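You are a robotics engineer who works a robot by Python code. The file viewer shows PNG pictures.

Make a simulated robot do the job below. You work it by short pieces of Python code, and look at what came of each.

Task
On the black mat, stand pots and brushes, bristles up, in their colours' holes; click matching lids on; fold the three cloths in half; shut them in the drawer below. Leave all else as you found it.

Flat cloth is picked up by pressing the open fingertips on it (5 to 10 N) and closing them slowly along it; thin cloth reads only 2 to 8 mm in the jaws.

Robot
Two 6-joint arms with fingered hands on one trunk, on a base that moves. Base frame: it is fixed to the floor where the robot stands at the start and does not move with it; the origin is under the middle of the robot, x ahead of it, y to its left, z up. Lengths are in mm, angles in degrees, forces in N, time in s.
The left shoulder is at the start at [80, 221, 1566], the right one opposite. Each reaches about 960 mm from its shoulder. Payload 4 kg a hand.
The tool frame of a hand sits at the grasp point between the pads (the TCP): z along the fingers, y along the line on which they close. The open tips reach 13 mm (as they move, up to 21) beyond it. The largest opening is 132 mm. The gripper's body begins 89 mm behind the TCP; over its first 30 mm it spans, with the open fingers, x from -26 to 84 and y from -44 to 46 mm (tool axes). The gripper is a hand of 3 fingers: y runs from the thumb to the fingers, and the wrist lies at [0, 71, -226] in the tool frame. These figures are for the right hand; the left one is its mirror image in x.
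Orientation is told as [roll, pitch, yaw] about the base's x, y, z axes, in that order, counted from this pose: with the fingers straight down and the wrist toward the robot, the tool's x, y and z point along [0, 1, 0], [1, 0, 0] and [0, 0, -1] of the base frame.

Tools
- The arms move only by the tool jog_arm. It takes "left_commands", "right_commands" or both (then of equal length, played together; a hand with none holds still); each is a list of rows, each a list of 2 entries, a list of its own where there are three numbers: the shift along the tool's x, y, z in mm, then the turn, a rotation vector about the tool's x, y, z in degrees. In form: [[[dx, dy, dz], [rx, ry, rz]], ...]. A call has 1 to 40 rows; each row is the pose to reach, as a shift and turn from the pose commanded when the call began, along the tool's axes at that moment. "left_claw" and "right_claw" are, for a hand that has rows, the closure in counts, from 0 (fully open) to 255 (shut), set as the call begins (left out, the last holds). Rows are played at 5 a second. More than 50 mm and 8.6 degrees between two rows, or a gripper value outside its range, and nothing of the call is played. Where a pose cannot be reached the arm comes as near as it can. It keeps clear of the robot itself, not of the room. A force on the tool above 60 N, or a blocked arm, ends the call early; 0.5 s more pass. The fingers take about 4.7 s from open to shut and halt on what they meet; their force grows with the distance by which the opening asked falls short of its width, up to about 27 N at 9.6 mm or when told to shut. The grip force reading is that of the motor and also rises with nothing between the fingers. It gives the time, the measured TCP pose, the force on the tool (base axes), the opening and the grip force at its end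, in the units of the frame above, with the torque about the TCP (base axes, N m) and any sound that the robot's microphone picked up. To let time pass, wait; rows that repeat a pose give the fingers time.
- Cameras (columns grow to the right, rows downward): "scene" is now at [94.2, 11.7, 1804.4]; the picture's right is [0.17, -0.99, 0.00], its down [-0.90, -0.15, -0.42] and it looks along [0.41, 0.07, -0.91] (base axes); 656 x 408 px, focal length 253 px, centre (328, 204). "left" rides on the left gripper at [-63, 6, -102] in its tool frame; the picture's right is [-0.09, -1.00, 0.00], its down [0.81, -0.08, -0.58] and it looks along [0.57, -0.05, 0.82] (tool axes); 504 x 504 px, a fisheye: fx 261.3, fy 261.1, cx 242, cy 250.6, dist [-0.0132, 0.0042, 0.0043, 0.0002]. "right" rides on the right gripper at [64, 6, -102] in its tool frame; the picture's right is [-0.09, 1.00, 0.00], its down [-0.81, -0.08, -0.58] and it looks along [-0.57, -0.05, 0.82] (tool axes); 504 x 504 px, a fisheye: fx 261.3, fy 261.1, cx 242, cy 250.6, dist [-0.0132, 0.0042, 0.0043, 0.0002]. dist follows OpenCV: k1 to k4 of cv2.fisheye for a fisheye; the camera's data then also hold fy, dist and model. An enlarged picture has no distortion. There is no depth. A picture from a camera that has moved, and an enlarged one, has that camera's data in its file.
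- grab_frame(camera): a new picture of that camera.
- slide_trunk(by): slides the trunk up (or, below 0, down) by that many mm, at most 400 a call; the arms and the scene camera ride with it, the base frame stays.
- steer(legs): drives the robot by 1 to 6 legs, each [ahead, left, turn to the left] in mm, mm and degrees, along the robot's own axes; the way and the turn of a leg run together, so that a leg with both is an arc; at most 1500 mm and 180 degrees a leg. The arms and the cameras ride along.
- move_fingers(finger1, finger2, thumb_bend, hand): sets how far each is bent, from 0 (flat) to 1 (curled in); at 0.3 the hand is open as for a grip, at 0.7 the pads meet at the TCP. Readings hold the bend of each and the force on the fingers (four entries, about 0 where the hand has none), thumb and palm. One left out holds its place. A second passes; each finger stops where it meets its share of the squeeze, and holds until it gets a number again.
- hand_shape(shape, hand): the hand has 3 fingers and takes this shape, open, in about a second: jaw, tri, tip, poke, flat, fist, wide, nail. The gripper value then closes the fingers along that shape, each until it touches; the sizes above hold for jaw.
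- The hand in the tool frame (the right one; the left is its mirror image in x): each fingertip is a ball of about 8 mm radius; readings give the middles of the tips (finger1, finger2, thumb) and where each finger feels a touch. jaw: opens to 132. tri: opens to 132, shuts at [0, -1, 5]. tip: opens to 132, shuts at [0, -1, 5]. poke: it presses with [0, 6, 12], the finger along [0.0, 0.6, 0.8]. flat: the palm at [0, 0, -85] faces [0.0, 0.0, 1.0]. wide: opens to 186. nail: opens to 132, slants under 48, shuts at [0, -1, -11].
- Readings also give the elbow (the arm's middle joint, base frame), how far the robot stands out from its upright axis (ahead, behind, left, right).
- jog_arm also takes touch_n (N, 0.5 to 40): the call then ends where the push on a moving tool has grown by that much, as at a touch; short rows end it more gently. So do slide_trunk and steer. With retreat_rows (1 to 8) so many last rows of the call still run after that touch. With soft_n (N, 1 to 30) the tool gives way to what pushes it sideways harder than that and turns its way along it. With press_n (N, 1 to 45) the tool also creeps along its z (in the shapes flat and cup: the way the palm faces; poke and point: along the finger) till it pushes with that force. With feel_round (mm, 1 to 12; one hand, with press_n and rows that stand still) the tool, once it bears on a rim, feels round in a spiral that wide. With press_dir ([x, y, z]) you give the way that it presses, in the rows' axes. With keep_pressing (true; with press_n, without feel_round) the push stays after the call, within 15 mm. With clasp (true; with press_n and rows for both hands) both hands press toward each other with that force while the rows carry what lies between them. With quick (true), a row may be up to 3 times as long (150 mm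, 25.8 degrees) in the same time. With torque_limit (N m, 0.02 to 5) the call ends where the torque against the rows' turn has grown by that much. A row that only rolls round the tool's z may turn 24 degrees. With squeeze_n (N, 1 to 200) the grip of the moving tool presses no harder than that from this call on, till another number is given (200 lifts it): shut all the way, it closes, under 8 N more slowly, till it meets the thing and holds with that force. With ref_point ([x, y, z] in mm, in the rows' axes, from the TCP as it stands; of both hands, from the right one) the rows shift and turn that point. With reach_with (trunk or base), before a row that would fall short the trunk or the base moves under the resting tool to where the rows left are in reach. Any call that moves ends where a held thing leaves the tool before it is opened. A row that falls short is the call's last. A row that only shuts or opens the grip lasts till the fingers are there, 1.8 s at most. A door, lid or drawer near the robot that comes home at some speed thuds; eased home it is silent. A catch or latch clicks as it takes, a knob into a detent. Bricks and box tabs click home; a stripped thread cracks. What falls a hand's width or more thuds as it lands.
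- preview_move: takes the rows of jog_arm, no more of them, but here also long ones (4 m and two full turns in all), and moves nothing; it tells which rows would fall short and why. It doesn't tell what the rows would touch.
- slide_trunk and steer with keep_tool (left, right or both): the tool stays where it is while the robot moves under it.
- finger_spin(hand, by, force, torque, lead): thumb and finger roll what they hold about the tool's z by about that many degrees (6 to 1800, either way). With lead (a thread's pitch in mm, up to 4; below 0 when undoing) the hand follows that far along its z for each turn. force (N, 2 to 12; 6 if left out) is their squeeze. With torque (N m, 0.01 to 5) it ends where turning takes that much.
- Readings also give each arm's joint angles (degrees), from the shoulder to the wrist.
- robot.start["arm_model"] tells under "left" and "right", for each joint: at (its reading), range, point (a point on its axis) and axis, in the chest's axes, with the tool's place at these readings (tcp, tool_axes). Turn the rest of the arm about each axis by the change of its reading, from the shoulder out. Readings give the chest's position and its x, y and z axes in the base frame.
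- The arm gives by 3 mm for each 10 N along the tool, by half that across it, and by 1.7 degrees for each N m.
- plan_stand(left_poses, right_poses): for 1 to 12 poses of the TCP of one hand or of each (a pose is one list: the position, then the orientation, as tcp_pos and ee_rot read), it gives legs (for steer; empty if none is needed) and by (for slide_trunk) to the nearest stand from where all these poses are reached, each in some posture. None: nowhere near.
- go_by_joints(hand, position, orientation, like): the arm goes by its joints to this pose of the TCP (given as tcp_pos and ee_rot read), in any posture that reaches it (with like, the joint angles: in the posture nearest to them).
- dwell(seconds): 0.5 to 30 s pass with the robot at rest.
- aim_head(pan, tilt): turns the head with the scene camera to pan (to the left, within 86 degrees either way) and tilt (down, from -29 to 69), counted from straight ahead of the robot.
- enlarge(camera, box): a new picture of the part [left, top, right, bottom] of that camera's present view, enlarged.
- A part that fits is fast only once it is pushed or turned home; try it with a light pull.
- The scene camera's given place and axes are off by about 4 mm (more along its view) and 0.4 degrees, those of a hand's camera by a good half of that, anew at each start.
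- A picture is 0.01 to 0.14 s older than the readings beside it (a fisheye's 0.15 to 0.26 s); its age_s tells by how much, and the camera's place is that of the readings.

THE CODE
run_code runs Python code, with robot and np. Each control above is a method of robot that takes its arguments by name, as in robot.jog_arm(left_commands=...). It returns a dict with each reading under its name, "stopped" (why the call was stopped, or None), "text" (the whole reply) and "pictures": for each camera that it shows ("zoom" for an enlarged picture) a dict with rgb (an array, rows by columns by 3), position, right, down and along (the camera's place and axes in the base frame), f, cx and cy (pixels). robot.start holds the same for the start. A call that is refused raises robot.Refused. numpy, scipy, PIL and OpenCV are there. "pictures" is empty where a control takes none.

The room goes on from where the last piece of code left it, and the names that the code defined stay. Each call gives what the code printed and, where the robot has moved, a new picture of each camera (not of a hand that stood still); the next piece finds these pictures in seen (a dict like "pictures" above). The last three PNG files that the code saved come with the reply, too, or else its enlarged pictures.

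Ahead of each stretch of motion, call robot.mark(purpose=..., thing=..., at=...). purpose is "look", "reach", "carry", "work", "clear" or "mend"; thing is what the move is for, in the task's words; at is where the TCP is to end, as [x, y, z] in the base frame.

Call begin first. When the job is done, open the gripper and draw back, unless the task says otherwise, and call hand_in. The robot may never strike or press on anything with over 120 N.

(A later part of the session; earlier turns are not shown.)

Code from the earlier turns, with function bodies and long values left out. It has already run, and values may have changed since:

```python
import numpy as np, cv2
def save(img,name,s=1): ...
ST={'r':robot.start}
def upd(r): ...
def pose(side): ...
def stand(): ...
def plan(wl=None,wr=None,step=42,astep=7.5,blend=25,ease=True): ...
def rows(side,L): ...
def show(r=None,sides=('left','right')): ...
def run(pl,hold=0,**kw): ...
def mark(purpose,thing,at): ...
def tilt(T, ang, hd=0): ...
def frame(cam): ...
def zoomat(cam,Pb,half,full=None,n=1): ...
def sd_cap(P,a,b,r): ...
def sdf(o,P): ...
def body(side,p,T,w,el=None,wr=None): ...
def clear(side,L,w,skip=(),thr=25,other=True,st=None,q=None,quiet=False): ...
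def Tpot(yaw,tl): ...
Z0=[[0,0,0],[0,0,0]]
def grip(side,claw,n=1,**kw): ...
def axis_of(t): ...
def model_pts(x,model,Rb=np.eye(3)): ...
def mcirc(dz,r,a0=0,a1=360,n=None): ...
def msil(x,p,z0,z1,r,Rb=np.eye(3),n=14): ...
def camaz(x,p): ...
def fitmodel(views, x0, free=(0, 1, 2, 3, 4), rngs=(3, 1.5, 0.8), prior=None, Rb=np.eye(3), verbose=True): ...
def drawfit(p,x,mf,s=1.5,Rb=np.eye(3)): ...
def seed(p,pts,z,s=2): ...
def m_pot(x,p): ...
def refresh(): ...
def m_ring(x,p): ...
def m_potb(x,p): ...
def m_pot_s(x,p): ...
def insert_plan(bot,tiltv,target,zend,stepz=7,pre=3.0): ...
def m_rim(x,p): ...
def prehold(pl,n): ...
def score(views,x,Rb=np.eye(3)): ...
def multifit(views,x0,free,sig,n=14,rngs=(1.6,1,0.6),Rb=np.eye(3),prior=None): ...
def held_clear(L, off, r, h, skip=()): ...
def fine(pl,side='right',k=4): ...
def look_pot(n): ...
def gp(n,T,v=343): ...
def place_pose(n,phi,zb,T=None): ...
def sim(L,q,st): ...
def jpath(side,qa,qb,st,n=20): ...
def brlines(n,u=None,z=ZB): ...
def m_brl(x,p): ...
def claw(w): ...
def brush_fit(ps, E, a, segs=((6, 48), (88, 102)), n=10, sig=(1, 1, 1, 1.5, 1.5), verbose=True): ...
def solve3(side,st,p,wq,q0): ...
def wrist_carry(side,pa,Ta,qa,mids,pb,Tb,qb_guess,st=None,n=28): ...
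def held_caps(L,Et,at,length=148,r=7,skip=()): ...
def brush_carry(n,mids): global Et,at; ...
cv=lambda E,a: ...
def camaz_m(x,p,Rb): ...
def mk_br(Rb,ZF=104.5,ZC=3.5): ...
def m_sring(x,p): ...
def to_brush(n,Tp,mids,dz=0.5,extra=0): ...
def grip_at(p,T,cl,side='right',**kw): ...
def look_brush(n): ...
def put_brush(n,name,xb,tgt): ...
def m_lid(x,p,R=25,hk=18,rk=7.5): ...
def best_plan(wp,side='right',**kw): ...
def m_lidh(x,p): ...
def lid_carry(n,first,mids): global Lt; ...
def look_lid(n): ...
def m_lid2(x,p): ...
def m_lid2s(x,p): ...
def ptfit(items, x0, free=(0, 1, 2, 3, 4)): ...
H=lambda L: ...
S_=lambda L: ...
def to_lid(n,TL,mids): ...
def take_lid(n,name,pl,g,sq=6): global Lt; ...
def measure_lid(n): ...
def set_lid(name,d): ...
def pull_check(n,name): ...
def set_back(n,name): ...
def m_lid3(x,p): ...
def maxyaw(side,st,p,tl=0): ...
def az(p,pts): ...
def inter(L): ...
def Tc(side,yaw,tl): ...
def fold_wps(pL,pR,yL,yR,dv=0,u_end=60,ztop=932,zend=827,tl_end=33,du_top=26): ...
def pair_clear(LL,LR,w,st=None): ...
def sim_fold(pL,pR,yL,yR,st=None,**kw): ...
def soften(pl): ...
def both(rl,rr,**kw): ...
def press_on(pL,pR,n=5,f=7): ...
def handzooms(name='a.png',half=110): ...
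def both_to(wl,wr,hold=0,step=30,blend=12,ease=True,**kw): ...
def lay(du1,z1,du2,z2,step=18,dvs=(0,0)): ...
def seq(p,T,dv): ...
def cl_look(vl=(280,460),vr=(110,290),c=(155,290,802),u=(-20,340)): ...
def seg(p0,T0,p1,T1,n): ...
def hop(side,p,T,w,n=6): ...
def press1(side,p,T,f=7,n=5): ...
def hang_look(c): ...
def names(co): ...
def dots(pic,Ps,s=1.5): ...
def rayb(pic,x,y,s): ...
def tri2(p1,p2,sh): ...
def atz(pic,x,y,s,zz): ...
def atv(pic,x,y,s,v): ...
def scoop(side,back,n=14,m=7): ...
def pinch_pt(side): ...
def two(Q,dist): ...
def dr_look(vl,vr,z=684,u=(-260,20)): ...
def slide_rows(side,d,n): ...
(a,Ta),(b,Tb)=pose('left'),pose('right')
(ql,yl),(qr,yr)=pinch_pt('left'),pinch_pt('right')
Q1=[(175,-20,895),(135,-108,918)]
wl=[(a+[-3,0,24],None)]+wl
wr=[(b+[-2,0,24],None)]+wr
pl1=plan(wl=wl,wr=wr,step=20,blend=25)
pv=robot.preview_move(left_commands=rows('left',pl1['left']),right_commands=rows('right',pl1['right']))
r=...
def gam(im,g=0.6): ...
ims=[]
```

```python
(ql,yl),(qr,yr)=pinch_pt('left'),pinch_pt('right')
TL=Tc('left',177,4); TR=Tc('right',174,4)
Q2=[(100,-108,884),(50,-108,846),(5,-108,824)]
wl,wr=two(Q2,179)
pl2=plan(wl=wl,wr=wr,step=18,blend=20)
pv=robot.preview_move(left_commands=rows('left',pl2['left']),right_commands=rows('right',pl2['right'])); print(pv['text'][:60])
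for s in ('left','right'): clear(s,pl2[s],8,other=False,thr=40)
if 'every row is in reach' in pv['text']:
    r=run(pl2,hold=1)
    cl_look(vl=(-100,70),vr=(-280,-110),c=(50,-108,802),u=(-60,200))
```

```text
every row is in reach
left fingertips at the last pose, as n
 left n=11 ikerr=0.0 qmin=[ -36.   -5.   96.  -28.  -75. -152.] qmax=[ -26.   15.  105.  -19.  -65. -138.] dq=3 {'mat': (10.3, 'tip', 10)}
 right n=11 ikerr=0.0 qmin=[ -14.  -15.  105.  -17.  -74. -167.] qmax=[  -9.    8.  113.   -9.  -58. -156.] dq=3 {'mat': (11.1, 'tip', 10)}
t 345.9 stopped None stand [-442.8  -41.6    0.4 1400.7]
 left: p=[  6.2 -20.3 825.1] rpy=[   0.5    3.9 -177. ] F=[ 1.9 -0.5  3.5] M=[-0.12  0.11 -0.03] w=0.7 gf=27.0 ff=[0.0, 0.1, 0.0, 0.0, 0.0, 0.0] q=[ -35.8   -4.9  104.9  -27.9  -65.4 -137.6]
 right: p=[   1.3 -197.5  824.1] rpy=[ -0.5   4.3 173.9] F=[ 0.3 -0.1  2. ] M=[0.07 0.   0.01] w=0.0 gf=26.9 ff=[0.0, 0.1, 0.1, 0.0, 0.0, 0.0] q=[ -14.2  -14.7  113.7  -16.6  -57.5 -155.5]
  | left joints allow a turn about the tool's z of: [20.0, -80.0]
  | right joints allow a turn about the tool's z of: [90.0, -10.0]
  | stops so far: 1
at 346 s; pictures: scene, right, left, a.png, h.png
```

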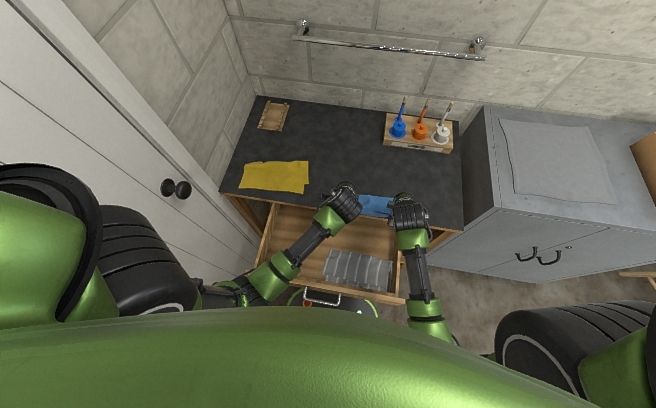

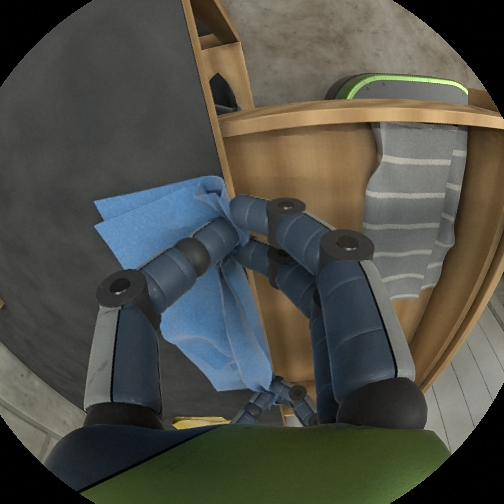

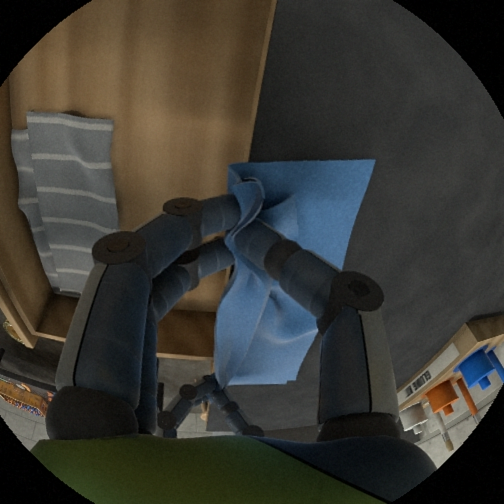

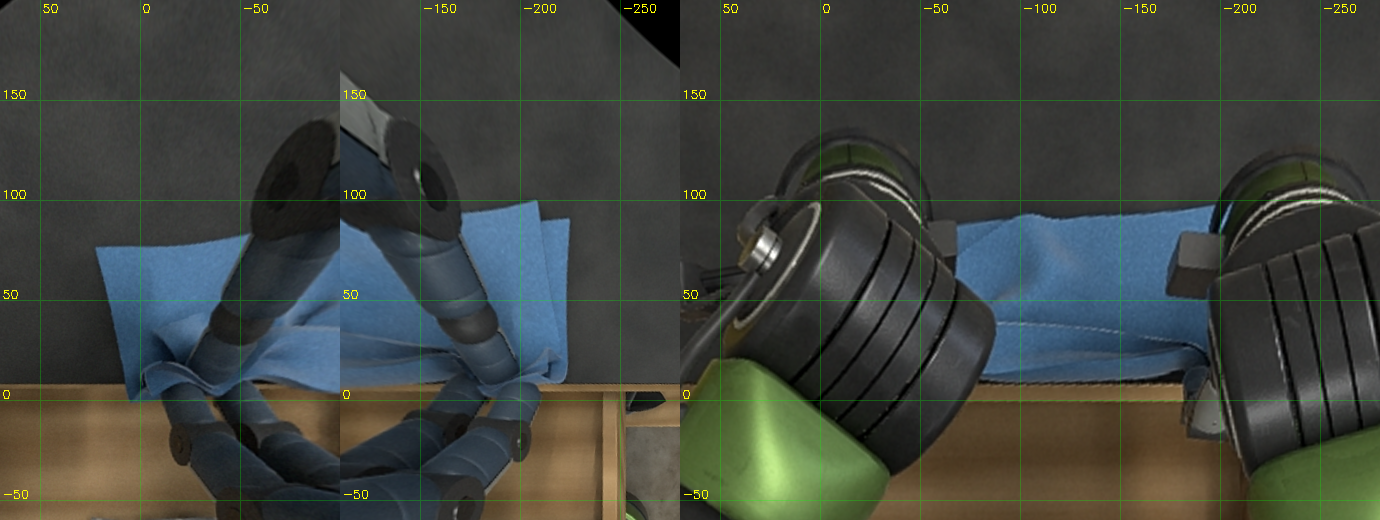

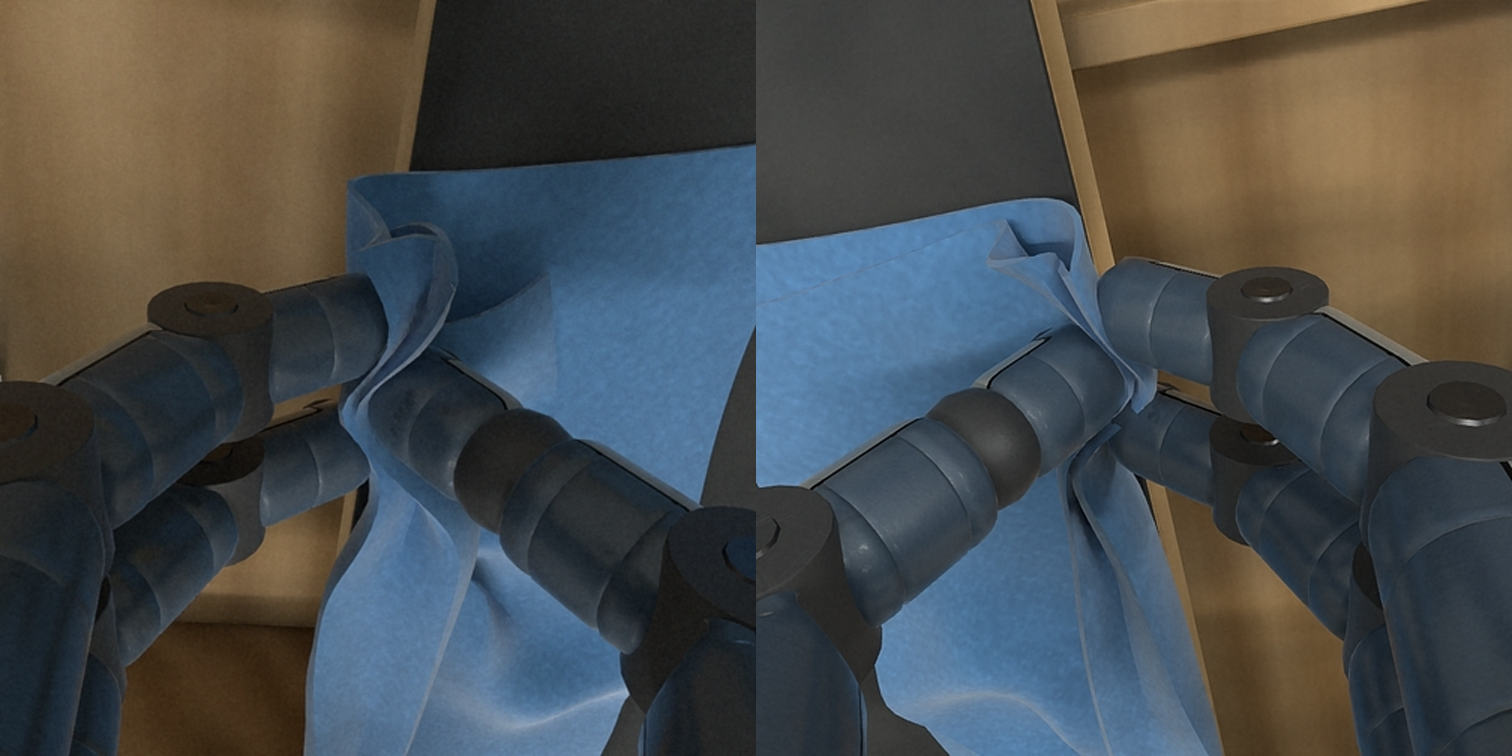

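```python
mark('mend','blue cloth',pose('left')[0]+[19,16,-4])
r=upd(robot.jog_arm(left_commands=[Z0]*2+slide_rows('left',(19,16,0),6)+slide_rows('left',(19,16,0),1)*2,left_claw=claw(36),press_n=4)); show(r); print(r['left_fingertips'])
cl_look(vl=(-100,70),vr=(-280,-110),c=(50,-108,802),u=(-60,200))
```

```text
t 348.8 stopped None stand [-442.9  -41.7    0.4 1400.7]
 left: p=[ 25.5  -3.9 812.6] rpy=[   0.5    3.9 -177. ] F=[-0.2 -0.9  3.1] M=[-0.03 -0.08 -0.01] w=37.6 gf=0.1 ff=[0.0, 0.1, 0.0, 0.1, 0.1, 0.0] q=[ -31.8   -3.9  101.7  -26.   -61.8 -140.5]
 right: p=[   1.  -197.9  824. ] rpy=[ -0.5   4.3 173.9] F=[ 0.8 -0.3  1.4] M=[ 0.04  0.07 -0.01] w=0.0 gf=26.8 ff=[0.1, 0.0, 0.1, 0.1, 0.1, 0.0] q=[ -14.2  -14.8  113.7  -16.6  -57.5 -155.6]
  | left joints allow a turn about the tool's z of: [20.0, -90.0]
  | stops so far: 1
[[-11.2, 26.6, 5.0], [13.0, 25.9, 4.7], [0.7, -27.6, 4.8]]
at 349 s; pictures: scene, left, a.png, h.png
```

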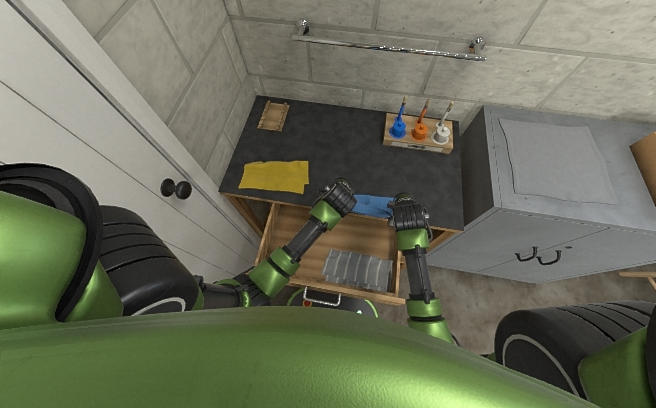

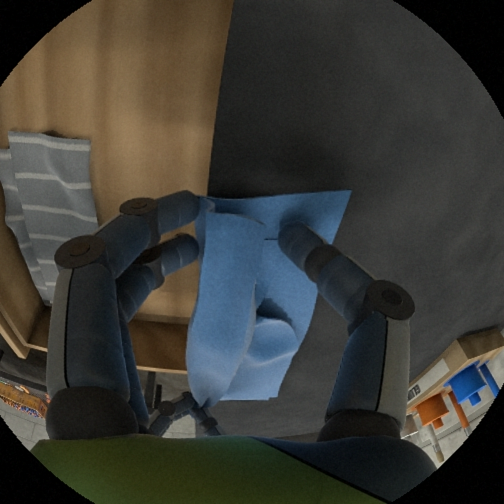

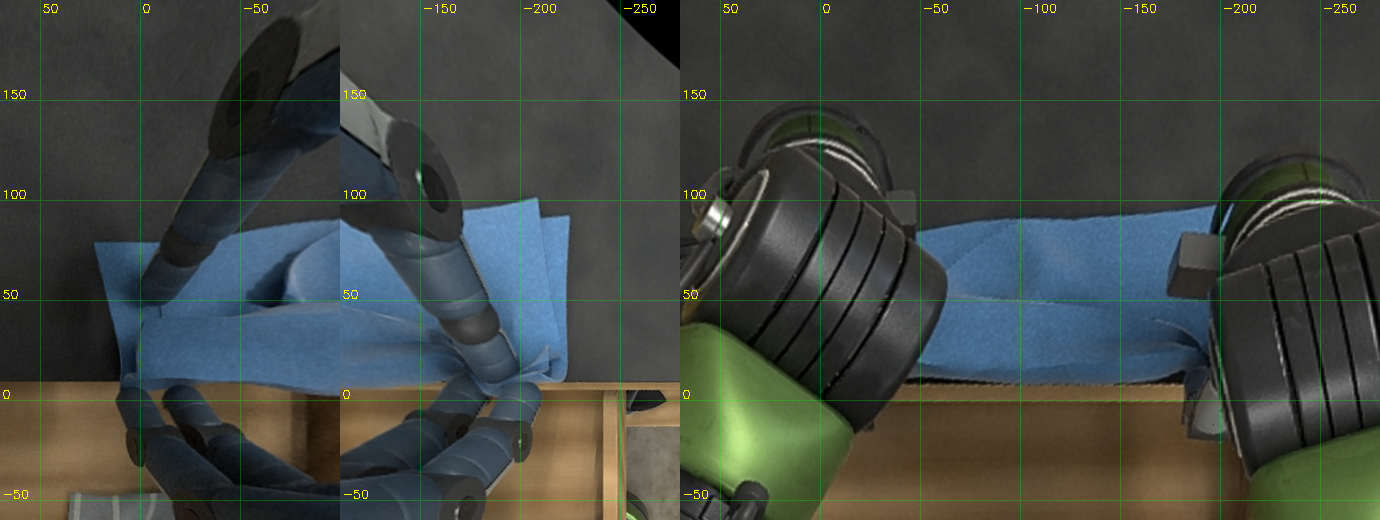

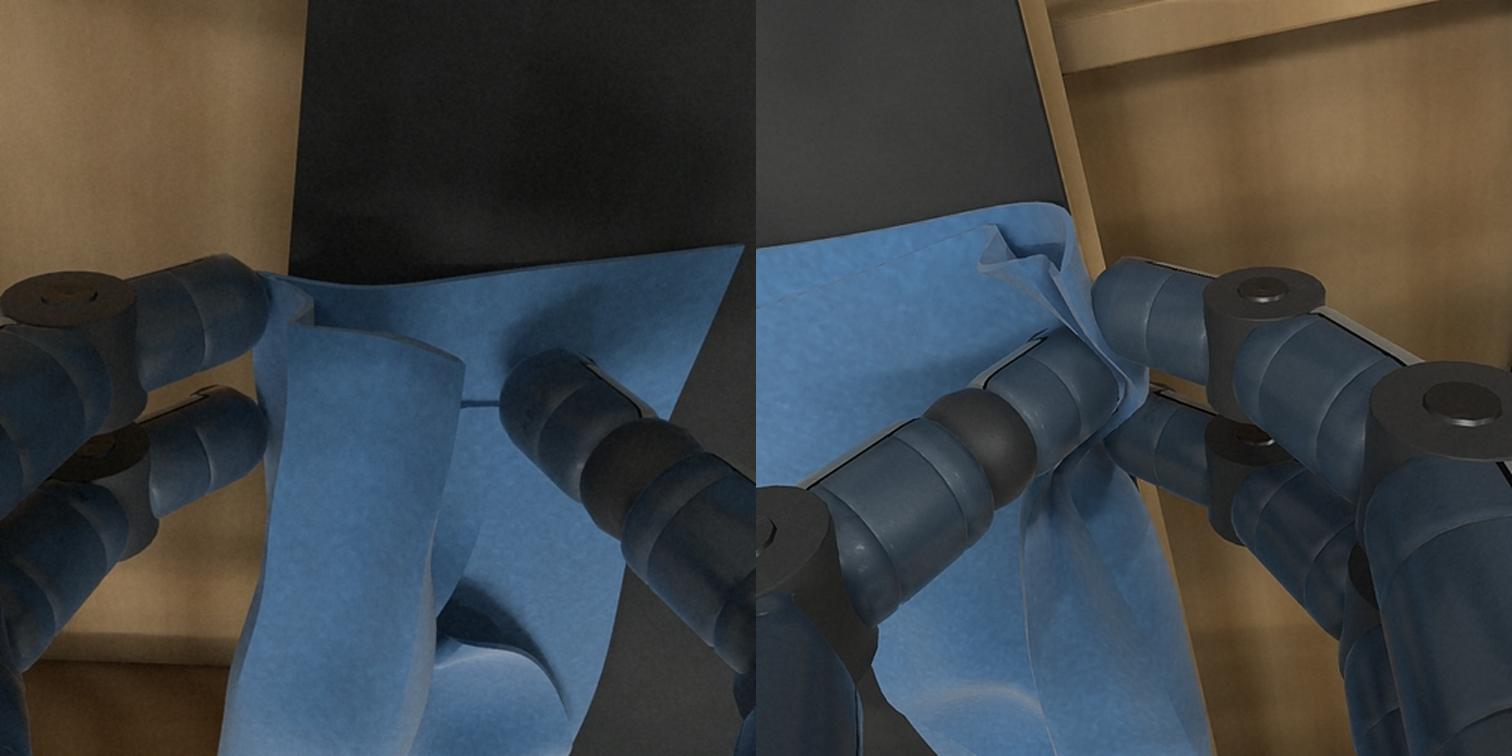

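```python
Fl=frame('left'); z1=zoomat('left',(45,-20,806),45,Fl,1)
TL=Tc('left',177,0); a,Ta=pose('left'); pL=np.array([18,-22,821.])
L=[(a+[1,0,9],Ta),(a+[0,-7,13],tilt(Ta,-2)),(np.array([21,-19,825.]),TL),(pL,TL)]
pair_clear(L,[pose('right')]*4,38)
r=upd(robot.jog_arm(left_commands=rows('left',L))); show(r,('left',))
r=press1('left',pL,TL,3.5,n=6)
Fl=frame('left'); z2=zoomat('left',(45,-20,806),55,Fl,1)
save(np.hstack([gam(cv2.resize(q_['rgb'],None,fx=1.5,fy=1.5,interpolation=cv2.INTER_CUBIC),0.7) for q_ in (z1,z2)]),'h.png')
```

```text
pair (np.float64(40.3), 'wrist', 'wrist', 3)
t 350.4 stopped None stand [-442.6  -41.3    0.4 1400.6]
 left: p=[ 17.9 -20.9 818.9] rpy=[  -0.2    0.  -176.8] F=[ 0.2  0.3 -0.2] M=[-0.03  0.04  0.  ] w=37.0 gf=0.1 ff=[0.0, 0.0, 0.0, 0.1, 0.0, 0.1] q=[ -33.8   -1.3  100.9  -24.7  -67.7 -140.6]
  | left joints allow a turn about the tool's z of: [20.0, -80.0]
  | stops so far: 1
t 351.7 stopped None stand [-442.9  -41.3    0.4 1400.7]
 left: p=[ 18.  -22.8 814.9] rpy=[  -0.1    0.2 -176.8] F=[-0.1  0.6  3.7] M=[-0.08 -0.16  0.02] w=37.0 gf=0.1 ff=[0.0, 0.0, 0.1, 0.1, 0.0, 0.1] q=[ -34.    -1.2  100.1  -25.1  -67.  -139.9]
  | left joints allow a turn about the tool's z of: [20.0, -80.0]
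  | stops so far: 1
[[-11.2, 26.6, 5.0], [12.1, 25.6, 5.2], [0.7, -27.6, 4.8]]
at 352 s; pictures: scene, left, h.png
```

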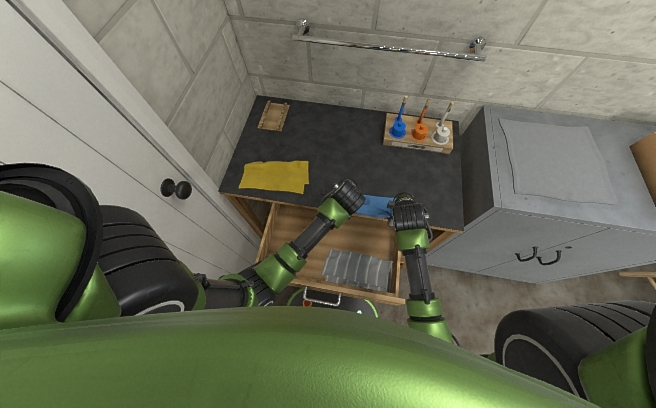

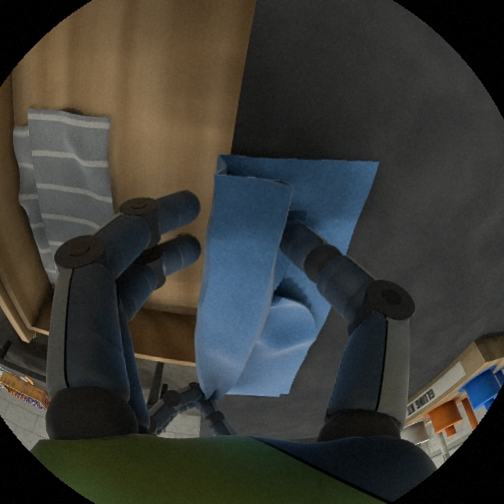

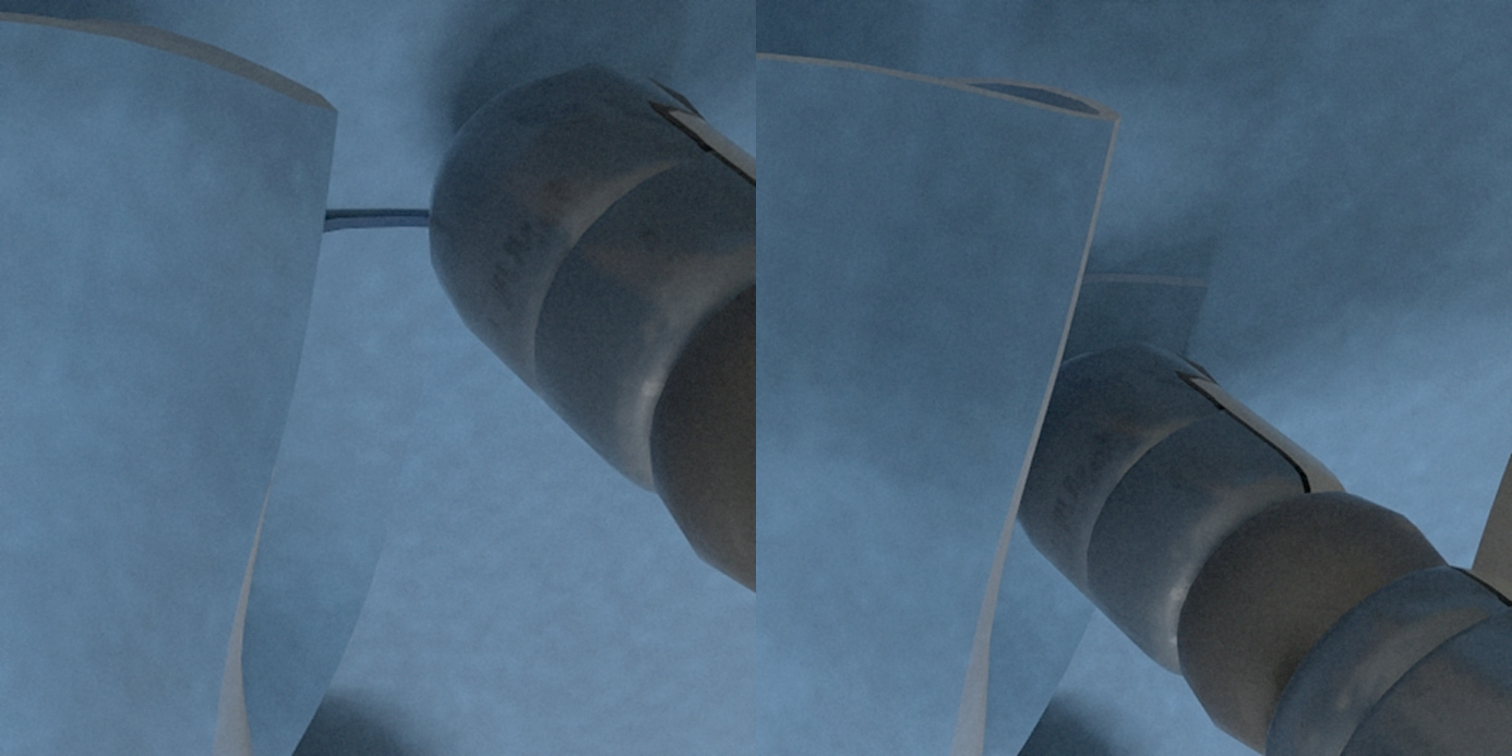

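```python
r=upd(robot.jog_arm(left_commands=slide_rows('left',(15,28,0),6)+slide_rows('left',(15,28,0),1),left_claw=claw(62),press_n=3.5)); show(r,('left',)); print(r['left_fingertips'])
cl_look(vl=(-100,70),vr=(-280,-110),c=(50,-108,802),u=(-60,200))
```

```text
t 353.8 stopped None stand [-442.7  -41.5    0.4 1400.7]
 left: p=[ 33.7   4.8 814.1] rpy=[  -0.1    0.3 -176.9] F=[ 1.3 -0.4  3.6] M=[ 0.01 -0.07  0.02] w=44.2 gf=2.7 ff=[0.1, 0.1, 0.0, 0.0, 0.0, 0.0] q=[ -29.1   -1.4  100.3  -22.3  -64.8 -144.7]
  | left joints allow a turn about the tool's z of: [20.0, -90.0]
  | stops so far: 1
[[-12.2, 24.6, 5.1], [12.2, 26.1, 4.7], [0.9, -32.1, 2.8]]
at 354 s; pictures: scene, left, a.png, h.png
```

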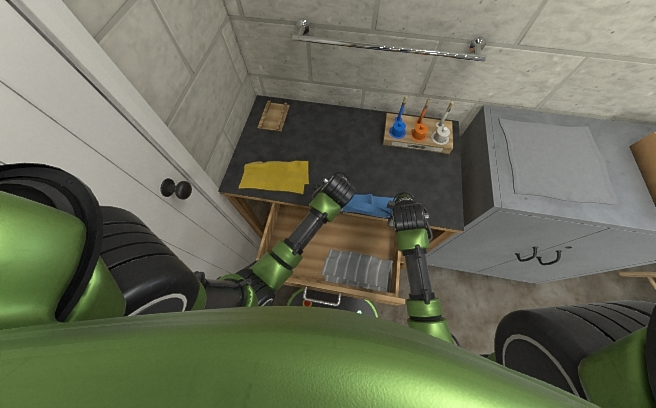

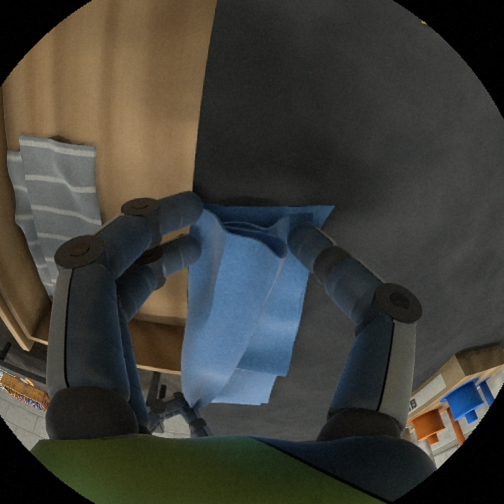

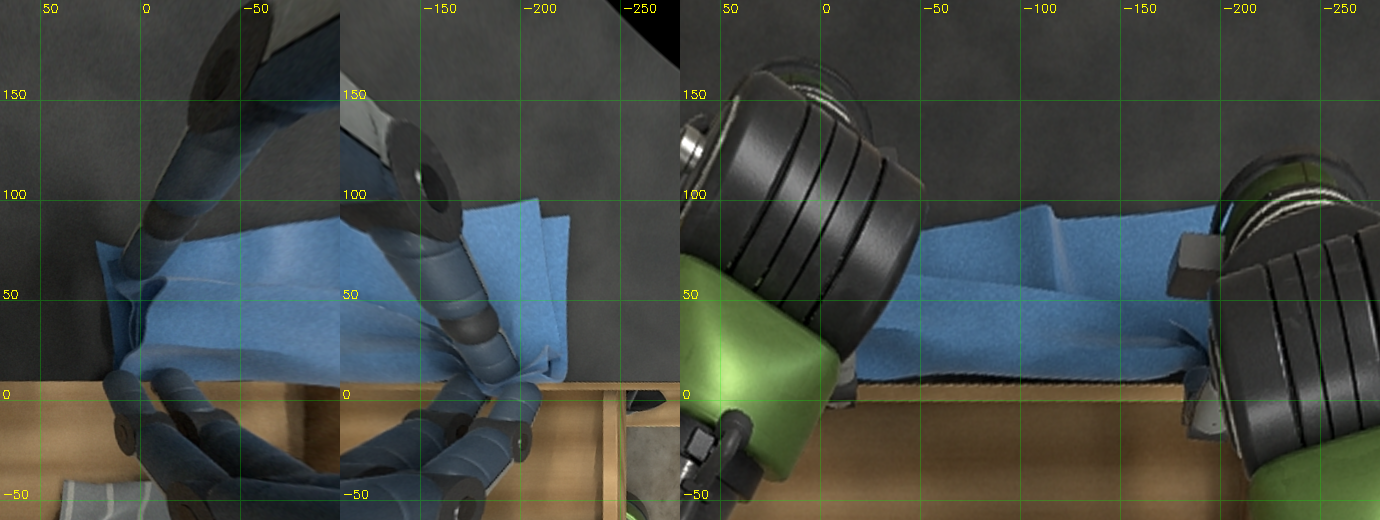

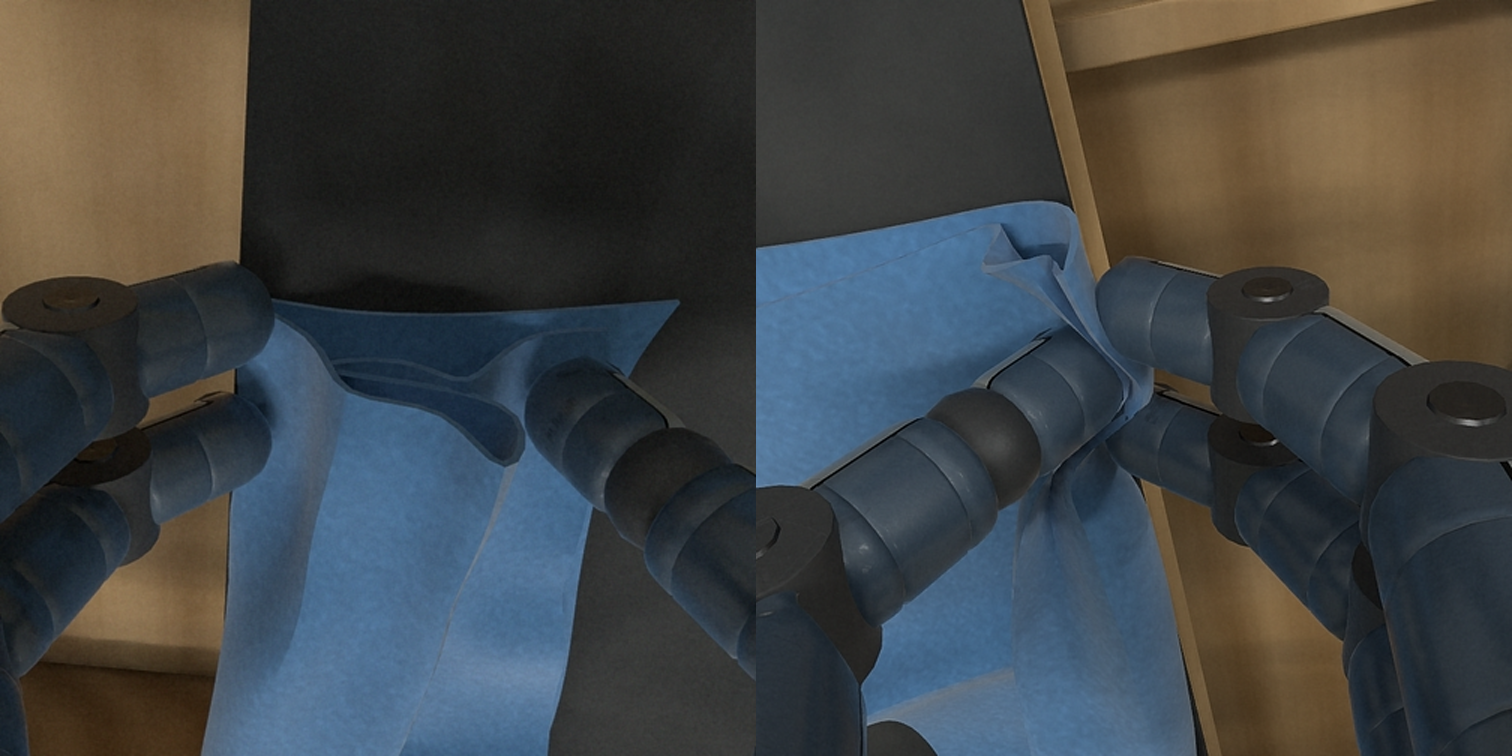

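```python
import inspect
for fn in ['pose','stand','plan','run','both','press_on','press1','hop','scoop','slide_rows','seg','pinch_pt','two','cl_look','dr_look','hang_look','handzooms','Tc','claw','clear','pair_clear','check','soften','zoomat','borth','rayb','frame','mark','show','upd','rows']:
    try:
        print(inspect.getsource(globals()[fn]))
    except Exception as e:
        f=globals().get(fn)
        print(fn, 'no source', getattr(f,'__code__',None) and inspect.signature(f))
print(pose('left')); print(pose('right')); print(stand())
```

```text
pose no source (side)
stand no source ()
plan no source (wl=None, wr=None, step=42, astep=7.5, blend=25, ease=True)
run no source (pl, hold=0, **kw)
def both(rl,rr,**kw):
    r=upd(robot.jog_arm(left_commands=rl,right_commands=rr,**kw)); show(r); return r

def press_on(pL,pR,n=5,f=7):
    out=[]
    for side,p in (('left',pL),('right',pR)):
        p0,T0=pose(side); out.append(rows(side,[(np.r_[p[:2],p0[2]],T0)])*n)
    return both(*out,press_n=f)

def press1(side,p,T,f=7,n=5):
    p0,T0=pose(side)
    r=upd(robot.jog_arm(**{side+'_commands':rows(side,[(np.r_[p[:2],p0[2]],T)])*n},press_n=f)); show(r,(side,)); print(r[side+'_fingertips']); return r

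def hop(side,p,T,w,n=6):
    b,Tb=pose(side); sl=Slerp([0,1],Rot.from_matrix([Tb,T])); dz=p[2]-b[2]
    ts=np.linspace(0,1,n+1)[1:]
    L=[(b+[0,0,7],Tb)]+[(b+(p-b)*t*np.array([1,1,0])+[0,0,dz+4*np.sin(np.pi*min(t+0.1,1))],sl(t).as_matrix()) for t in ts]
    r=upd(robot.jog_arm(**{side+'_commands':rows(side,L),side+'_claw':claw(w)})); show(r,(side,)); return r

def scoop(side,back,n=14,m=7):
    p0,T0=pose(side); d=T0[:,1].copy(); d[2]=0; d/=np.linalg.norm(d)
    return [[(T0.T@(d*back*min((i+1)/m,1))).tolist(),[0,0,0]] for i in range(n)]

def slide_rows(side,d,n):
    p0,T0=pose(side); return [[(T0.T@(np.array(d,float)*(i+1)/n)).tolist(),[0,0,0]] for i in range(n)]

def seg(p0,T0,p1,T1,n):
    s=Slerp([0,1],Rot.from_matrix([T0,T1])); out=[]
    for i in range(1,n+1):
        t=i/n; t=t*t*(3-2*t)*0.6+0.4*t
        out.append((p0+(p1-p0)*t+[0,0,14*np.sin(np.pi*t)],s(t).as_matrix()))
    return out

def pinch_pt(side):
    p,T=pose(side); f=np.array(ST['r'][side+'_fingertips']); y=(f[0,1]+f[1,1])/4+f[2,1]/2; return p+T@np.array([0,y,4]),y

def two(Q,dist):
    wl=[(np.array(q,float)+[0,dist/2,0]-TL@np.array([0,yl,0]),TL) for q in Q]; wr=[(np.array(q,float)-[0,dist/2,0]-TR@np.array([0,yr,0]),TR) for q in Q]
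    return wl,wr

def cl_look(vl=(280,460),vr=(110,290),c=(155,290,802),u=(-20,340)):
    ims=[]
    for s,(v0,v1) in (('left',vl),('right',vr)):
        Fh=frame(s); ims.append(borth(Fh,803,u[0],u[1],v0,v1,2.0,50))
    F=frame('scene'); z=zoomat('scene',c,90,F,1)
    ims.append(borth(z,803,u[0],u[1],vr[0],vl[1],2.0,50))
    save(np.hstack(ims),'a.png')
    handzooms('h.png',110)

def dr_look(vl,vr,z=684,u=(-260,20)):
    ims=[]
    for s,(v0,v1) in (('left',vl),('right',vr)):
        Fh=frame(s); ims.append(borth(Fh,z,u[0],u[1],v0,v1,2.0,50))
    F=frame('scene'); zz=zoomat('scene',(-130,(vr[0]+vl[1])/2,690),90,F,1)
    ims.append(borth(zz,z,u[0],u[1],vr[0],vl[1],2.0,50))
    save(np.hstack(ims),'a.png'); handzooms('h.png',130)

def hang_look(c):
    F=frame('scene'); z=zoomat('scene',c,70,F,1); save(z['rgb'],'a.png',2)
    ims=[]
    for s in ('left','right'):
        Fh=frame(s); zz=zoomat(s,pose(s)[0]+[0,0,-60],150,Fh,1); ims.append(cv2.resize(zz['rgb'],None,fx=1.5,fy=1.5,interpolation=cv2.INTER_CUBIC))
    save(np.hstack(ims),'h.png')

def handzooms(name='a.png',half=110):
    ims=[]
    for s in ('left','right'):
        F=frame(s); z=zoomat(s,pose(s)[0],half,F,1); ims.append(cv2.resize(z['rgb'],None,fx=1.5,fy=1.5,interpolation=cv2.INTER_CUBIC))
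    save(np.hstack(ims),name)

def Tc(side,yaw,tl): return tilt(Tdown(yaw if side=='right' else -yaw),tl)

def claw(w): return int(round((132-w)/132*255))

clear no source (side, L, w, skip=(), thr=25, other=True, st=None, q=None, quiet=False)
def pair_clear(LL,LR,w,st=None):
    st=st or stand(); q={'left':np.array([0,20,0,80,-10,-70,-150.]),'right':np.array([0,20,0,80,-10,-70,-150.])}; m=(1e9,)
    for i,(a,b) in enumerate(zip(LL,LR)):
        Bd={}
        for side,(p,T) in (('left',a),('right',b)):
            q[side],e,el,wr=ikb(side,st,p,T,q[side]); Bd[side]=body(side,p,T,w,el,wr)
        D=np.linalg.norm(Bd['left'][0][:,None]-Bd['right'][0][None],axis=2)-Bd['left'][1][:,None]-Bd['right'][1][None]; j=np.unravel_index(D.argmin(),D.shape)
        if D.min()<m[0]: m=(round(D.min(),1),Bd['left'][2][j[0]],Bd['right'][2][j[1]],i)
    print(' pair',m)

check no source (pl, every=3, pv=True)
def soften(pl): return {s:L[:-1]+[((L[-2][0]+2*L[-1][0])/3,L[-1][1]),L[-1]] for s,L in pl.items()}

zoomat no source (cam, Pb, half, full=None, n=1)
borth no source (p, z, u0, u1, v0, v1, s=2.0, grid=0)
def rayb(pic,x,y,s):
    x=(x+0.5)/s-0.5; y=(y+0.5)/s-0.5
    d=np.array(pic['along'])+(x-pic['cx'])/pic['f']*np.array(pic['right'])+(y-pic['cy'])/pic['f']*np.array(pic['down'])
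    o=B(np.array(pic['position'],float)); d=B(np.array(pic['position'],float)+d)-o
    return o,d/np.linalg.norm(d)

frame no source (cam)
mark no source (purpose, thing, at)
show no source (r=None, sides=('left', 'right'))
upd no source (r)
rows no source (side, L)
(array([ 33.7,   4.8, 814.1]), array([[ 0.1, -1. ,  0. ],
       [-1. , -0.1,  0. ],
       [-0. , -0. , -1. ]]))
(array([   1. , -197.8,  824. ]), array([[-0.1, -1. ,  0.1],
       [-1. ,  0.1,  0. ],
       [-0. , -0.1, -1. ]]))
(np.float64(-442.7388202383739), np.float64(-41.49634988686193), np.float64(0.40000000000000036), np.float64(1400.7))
at 354 s; pictures: none, as the robot has not moved
```

```python
cl_look(vl=(-90,90),vr=(-290,-110),c=(40,-100,802),u=(-60,180))
F=frame('scene'); save(F['rgb'],'s.png',2)
r=ST['r']
for k in r:
    if k not in('pictures','text'): print(k,r[k])
```

```text
stopped None
time_s 353.8
left_tcp_pos [570.8, 213.8, 814.1]
left_ee_rot [-0.1, 0.3, -164.5]
left_force [1.4, -0.1, 3.6]
left_torque [0.03, -0.07, 0.02]
left_gripper_width 44.2
left_gripper_force 2.7
left_shape jaw
left_bend [0.6, 0.6, 0.55]
left_finger forces [0.1, 0.1, 0.0, 0.0, 0.0, 0.0]
left_fingertips [[-12.2, 24.6, 5.1], [12.2, 26.1, 4.7], [0.9, -32.1, 2.8]]
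left_joint angles [-29.1, -1.4, 0.0, 100.3, -22.3, -64.8, -144.7]
left_elbow [171.0, 291.0, 1025.0]
right_tcp_pos [582.4, 8.9, 824.0]
right_ee_rot [-0.5, 4.3, -173.7]
right_force [0.8, -0.2, 1.5]
right_torque [0.04, 0.09, 0.0]
right_gripper_width 0.0
right_gripper_force 26.6
right_shape jaw
right_bend [0.72, 0.72, 0.69]
right_finger forces [0.1, 0.0, 0.0, 0.1, 0.1, 0.1]
right_fingertips [[11.0, 2.8, 5.0], [-11.9, 2.4, 4.5], [-0.7, -10.2, 3.2]]
right_joint angles [-14.2, -14.8, 0.0, 113.7, -16.6, -57.5, -155.6]
right_elbow [188.0, -158.0, 1029.0]
left joints allow a turn about the tool's z of [20.0, -90.0]
trunk travel left (down, up) [-653.0, 187.0]
robot x, y, heading [112.9, 69.1, 12.8]
stands out [550.0, 290.0, 320.0, 310.0]
chest position [115.4, 66.3, 1400.7]
chest axes [[0.9754, 0.2205, -0.0011], [-0.2205, 0.9754, 0.0003], [0.0011, -0.0001, 1.0]]
head pan, tilt [9.7, 65.3]
stops so far 1
at 354 s; pictures: a.png, h.png, s.png
```

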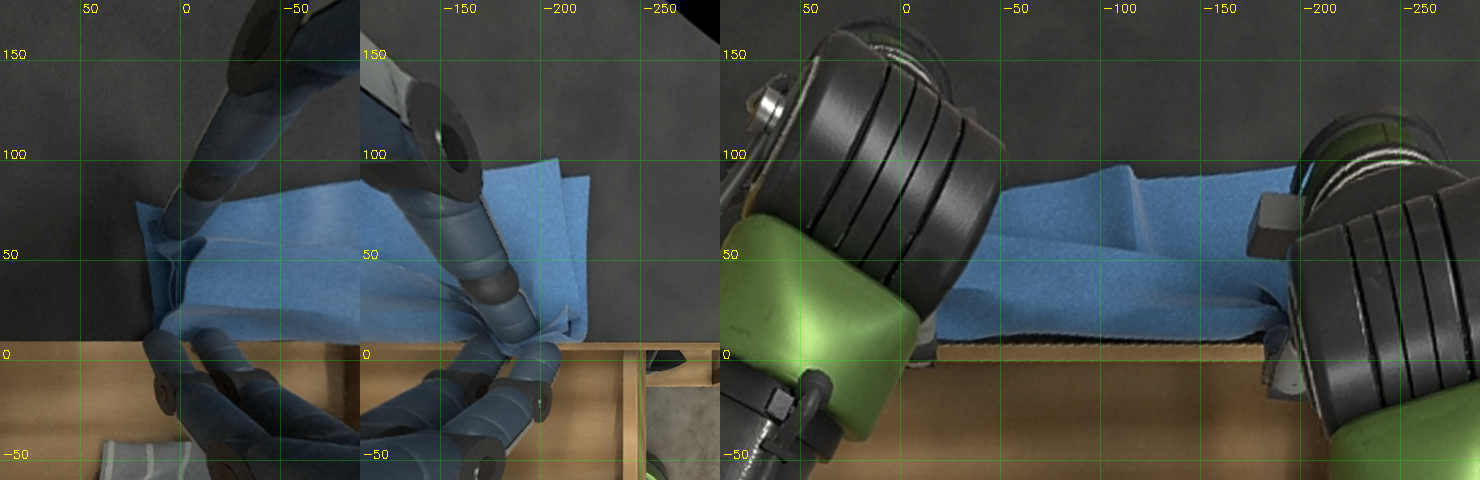

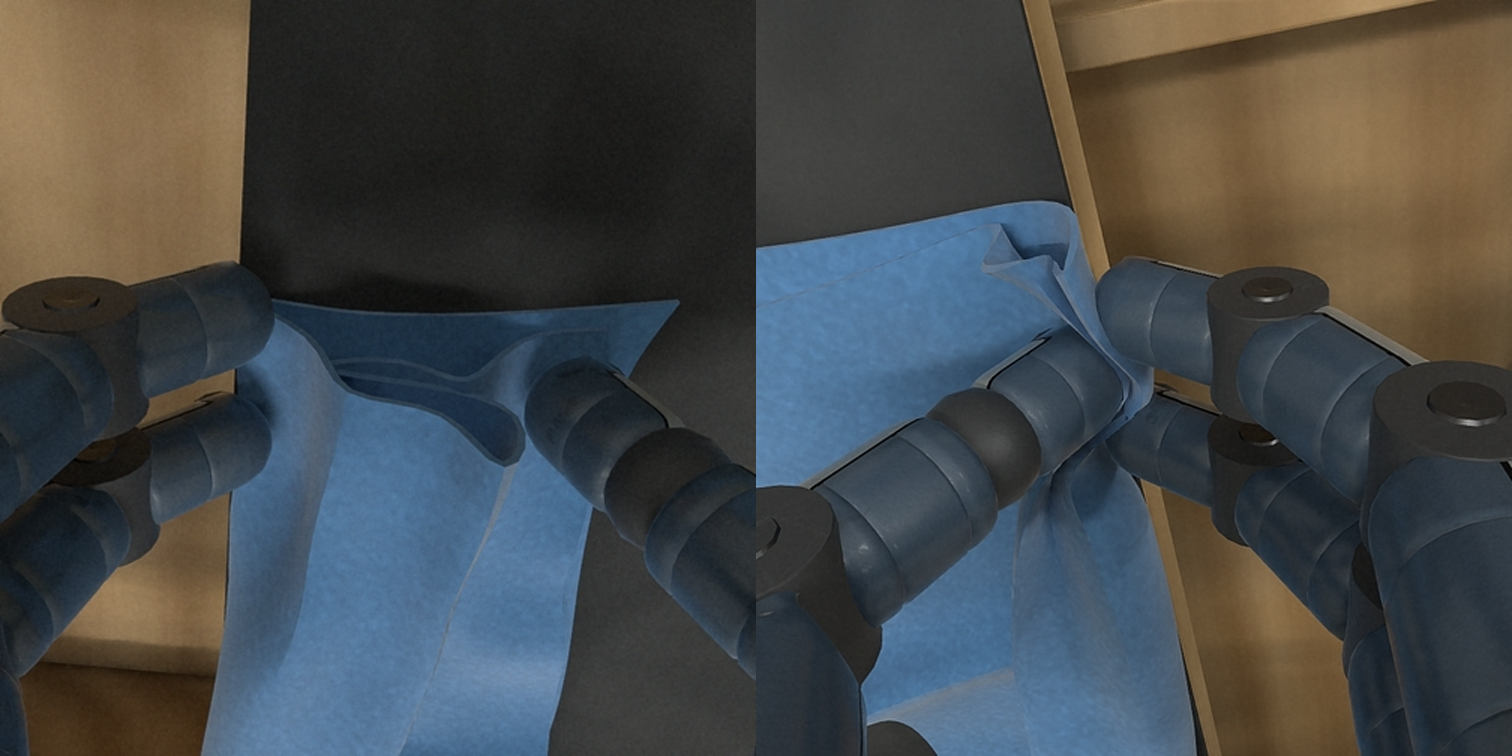

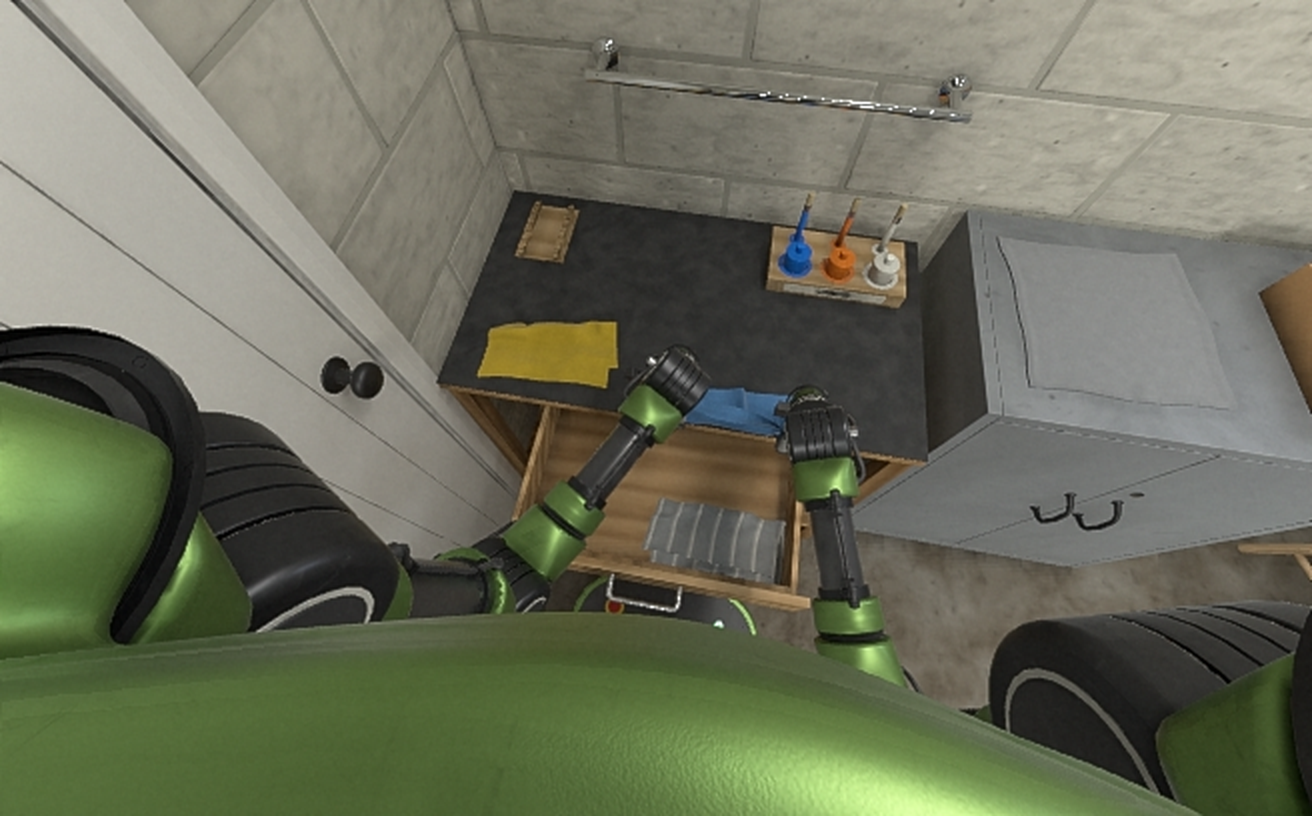

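```python
p0,T0=pose('left')
tg=np.array([33,-15,823.5])
mark('reach','blue cloth',tg)
L=[(p0+[0,0,8],T0),(p0+[0,-8,11],T0),(tg+[0,3,1],T0),(tg,T0)]
r=upd(robot.jog_arm(left_commands=rows('left',L),left_claw=claw(50))); show(r)
cl_look(vl=(-90,90),vr=(-290,-110),c=(40,-100,802),u=(-60,180))
```

```text
t 355.4 stopped None stand [-442.3  -41.5    0.4 1400.6]
 left: p=[ 32.3 -14.7 822.3] rpy=[  -0.2    0.  -176.8] F=[ 0.6  0.5 -0.6] M=[-0.07  0.11  0.  ] w=50.8 gf=0.2 ff=[0.0, 0.0, 0.0, 0.0, 0.1, 0.1] q=[ -31.8    0.1  100.   -23.5  -67.3 -142.7]
 right: p=[   1.2 -197.9  823.9] rpy=[ -0.5   4.3 173.9] F=[0.9 0.  1.7] M=[-0.02  0.11 -0.02] w=0.0 gf=27.0 ff=[0.0, 0.0, 0.1, 0.1, 0.1, 0.0] q=[ -14.2  -14.8  113.7  -16.6  -57.5 -155.6]
  | left joints allow a turn about the tool's z of: [20.0, -80.0]
  | stops so far: 1
at 355 s; pictures: scene, left, a.png, h.png
```

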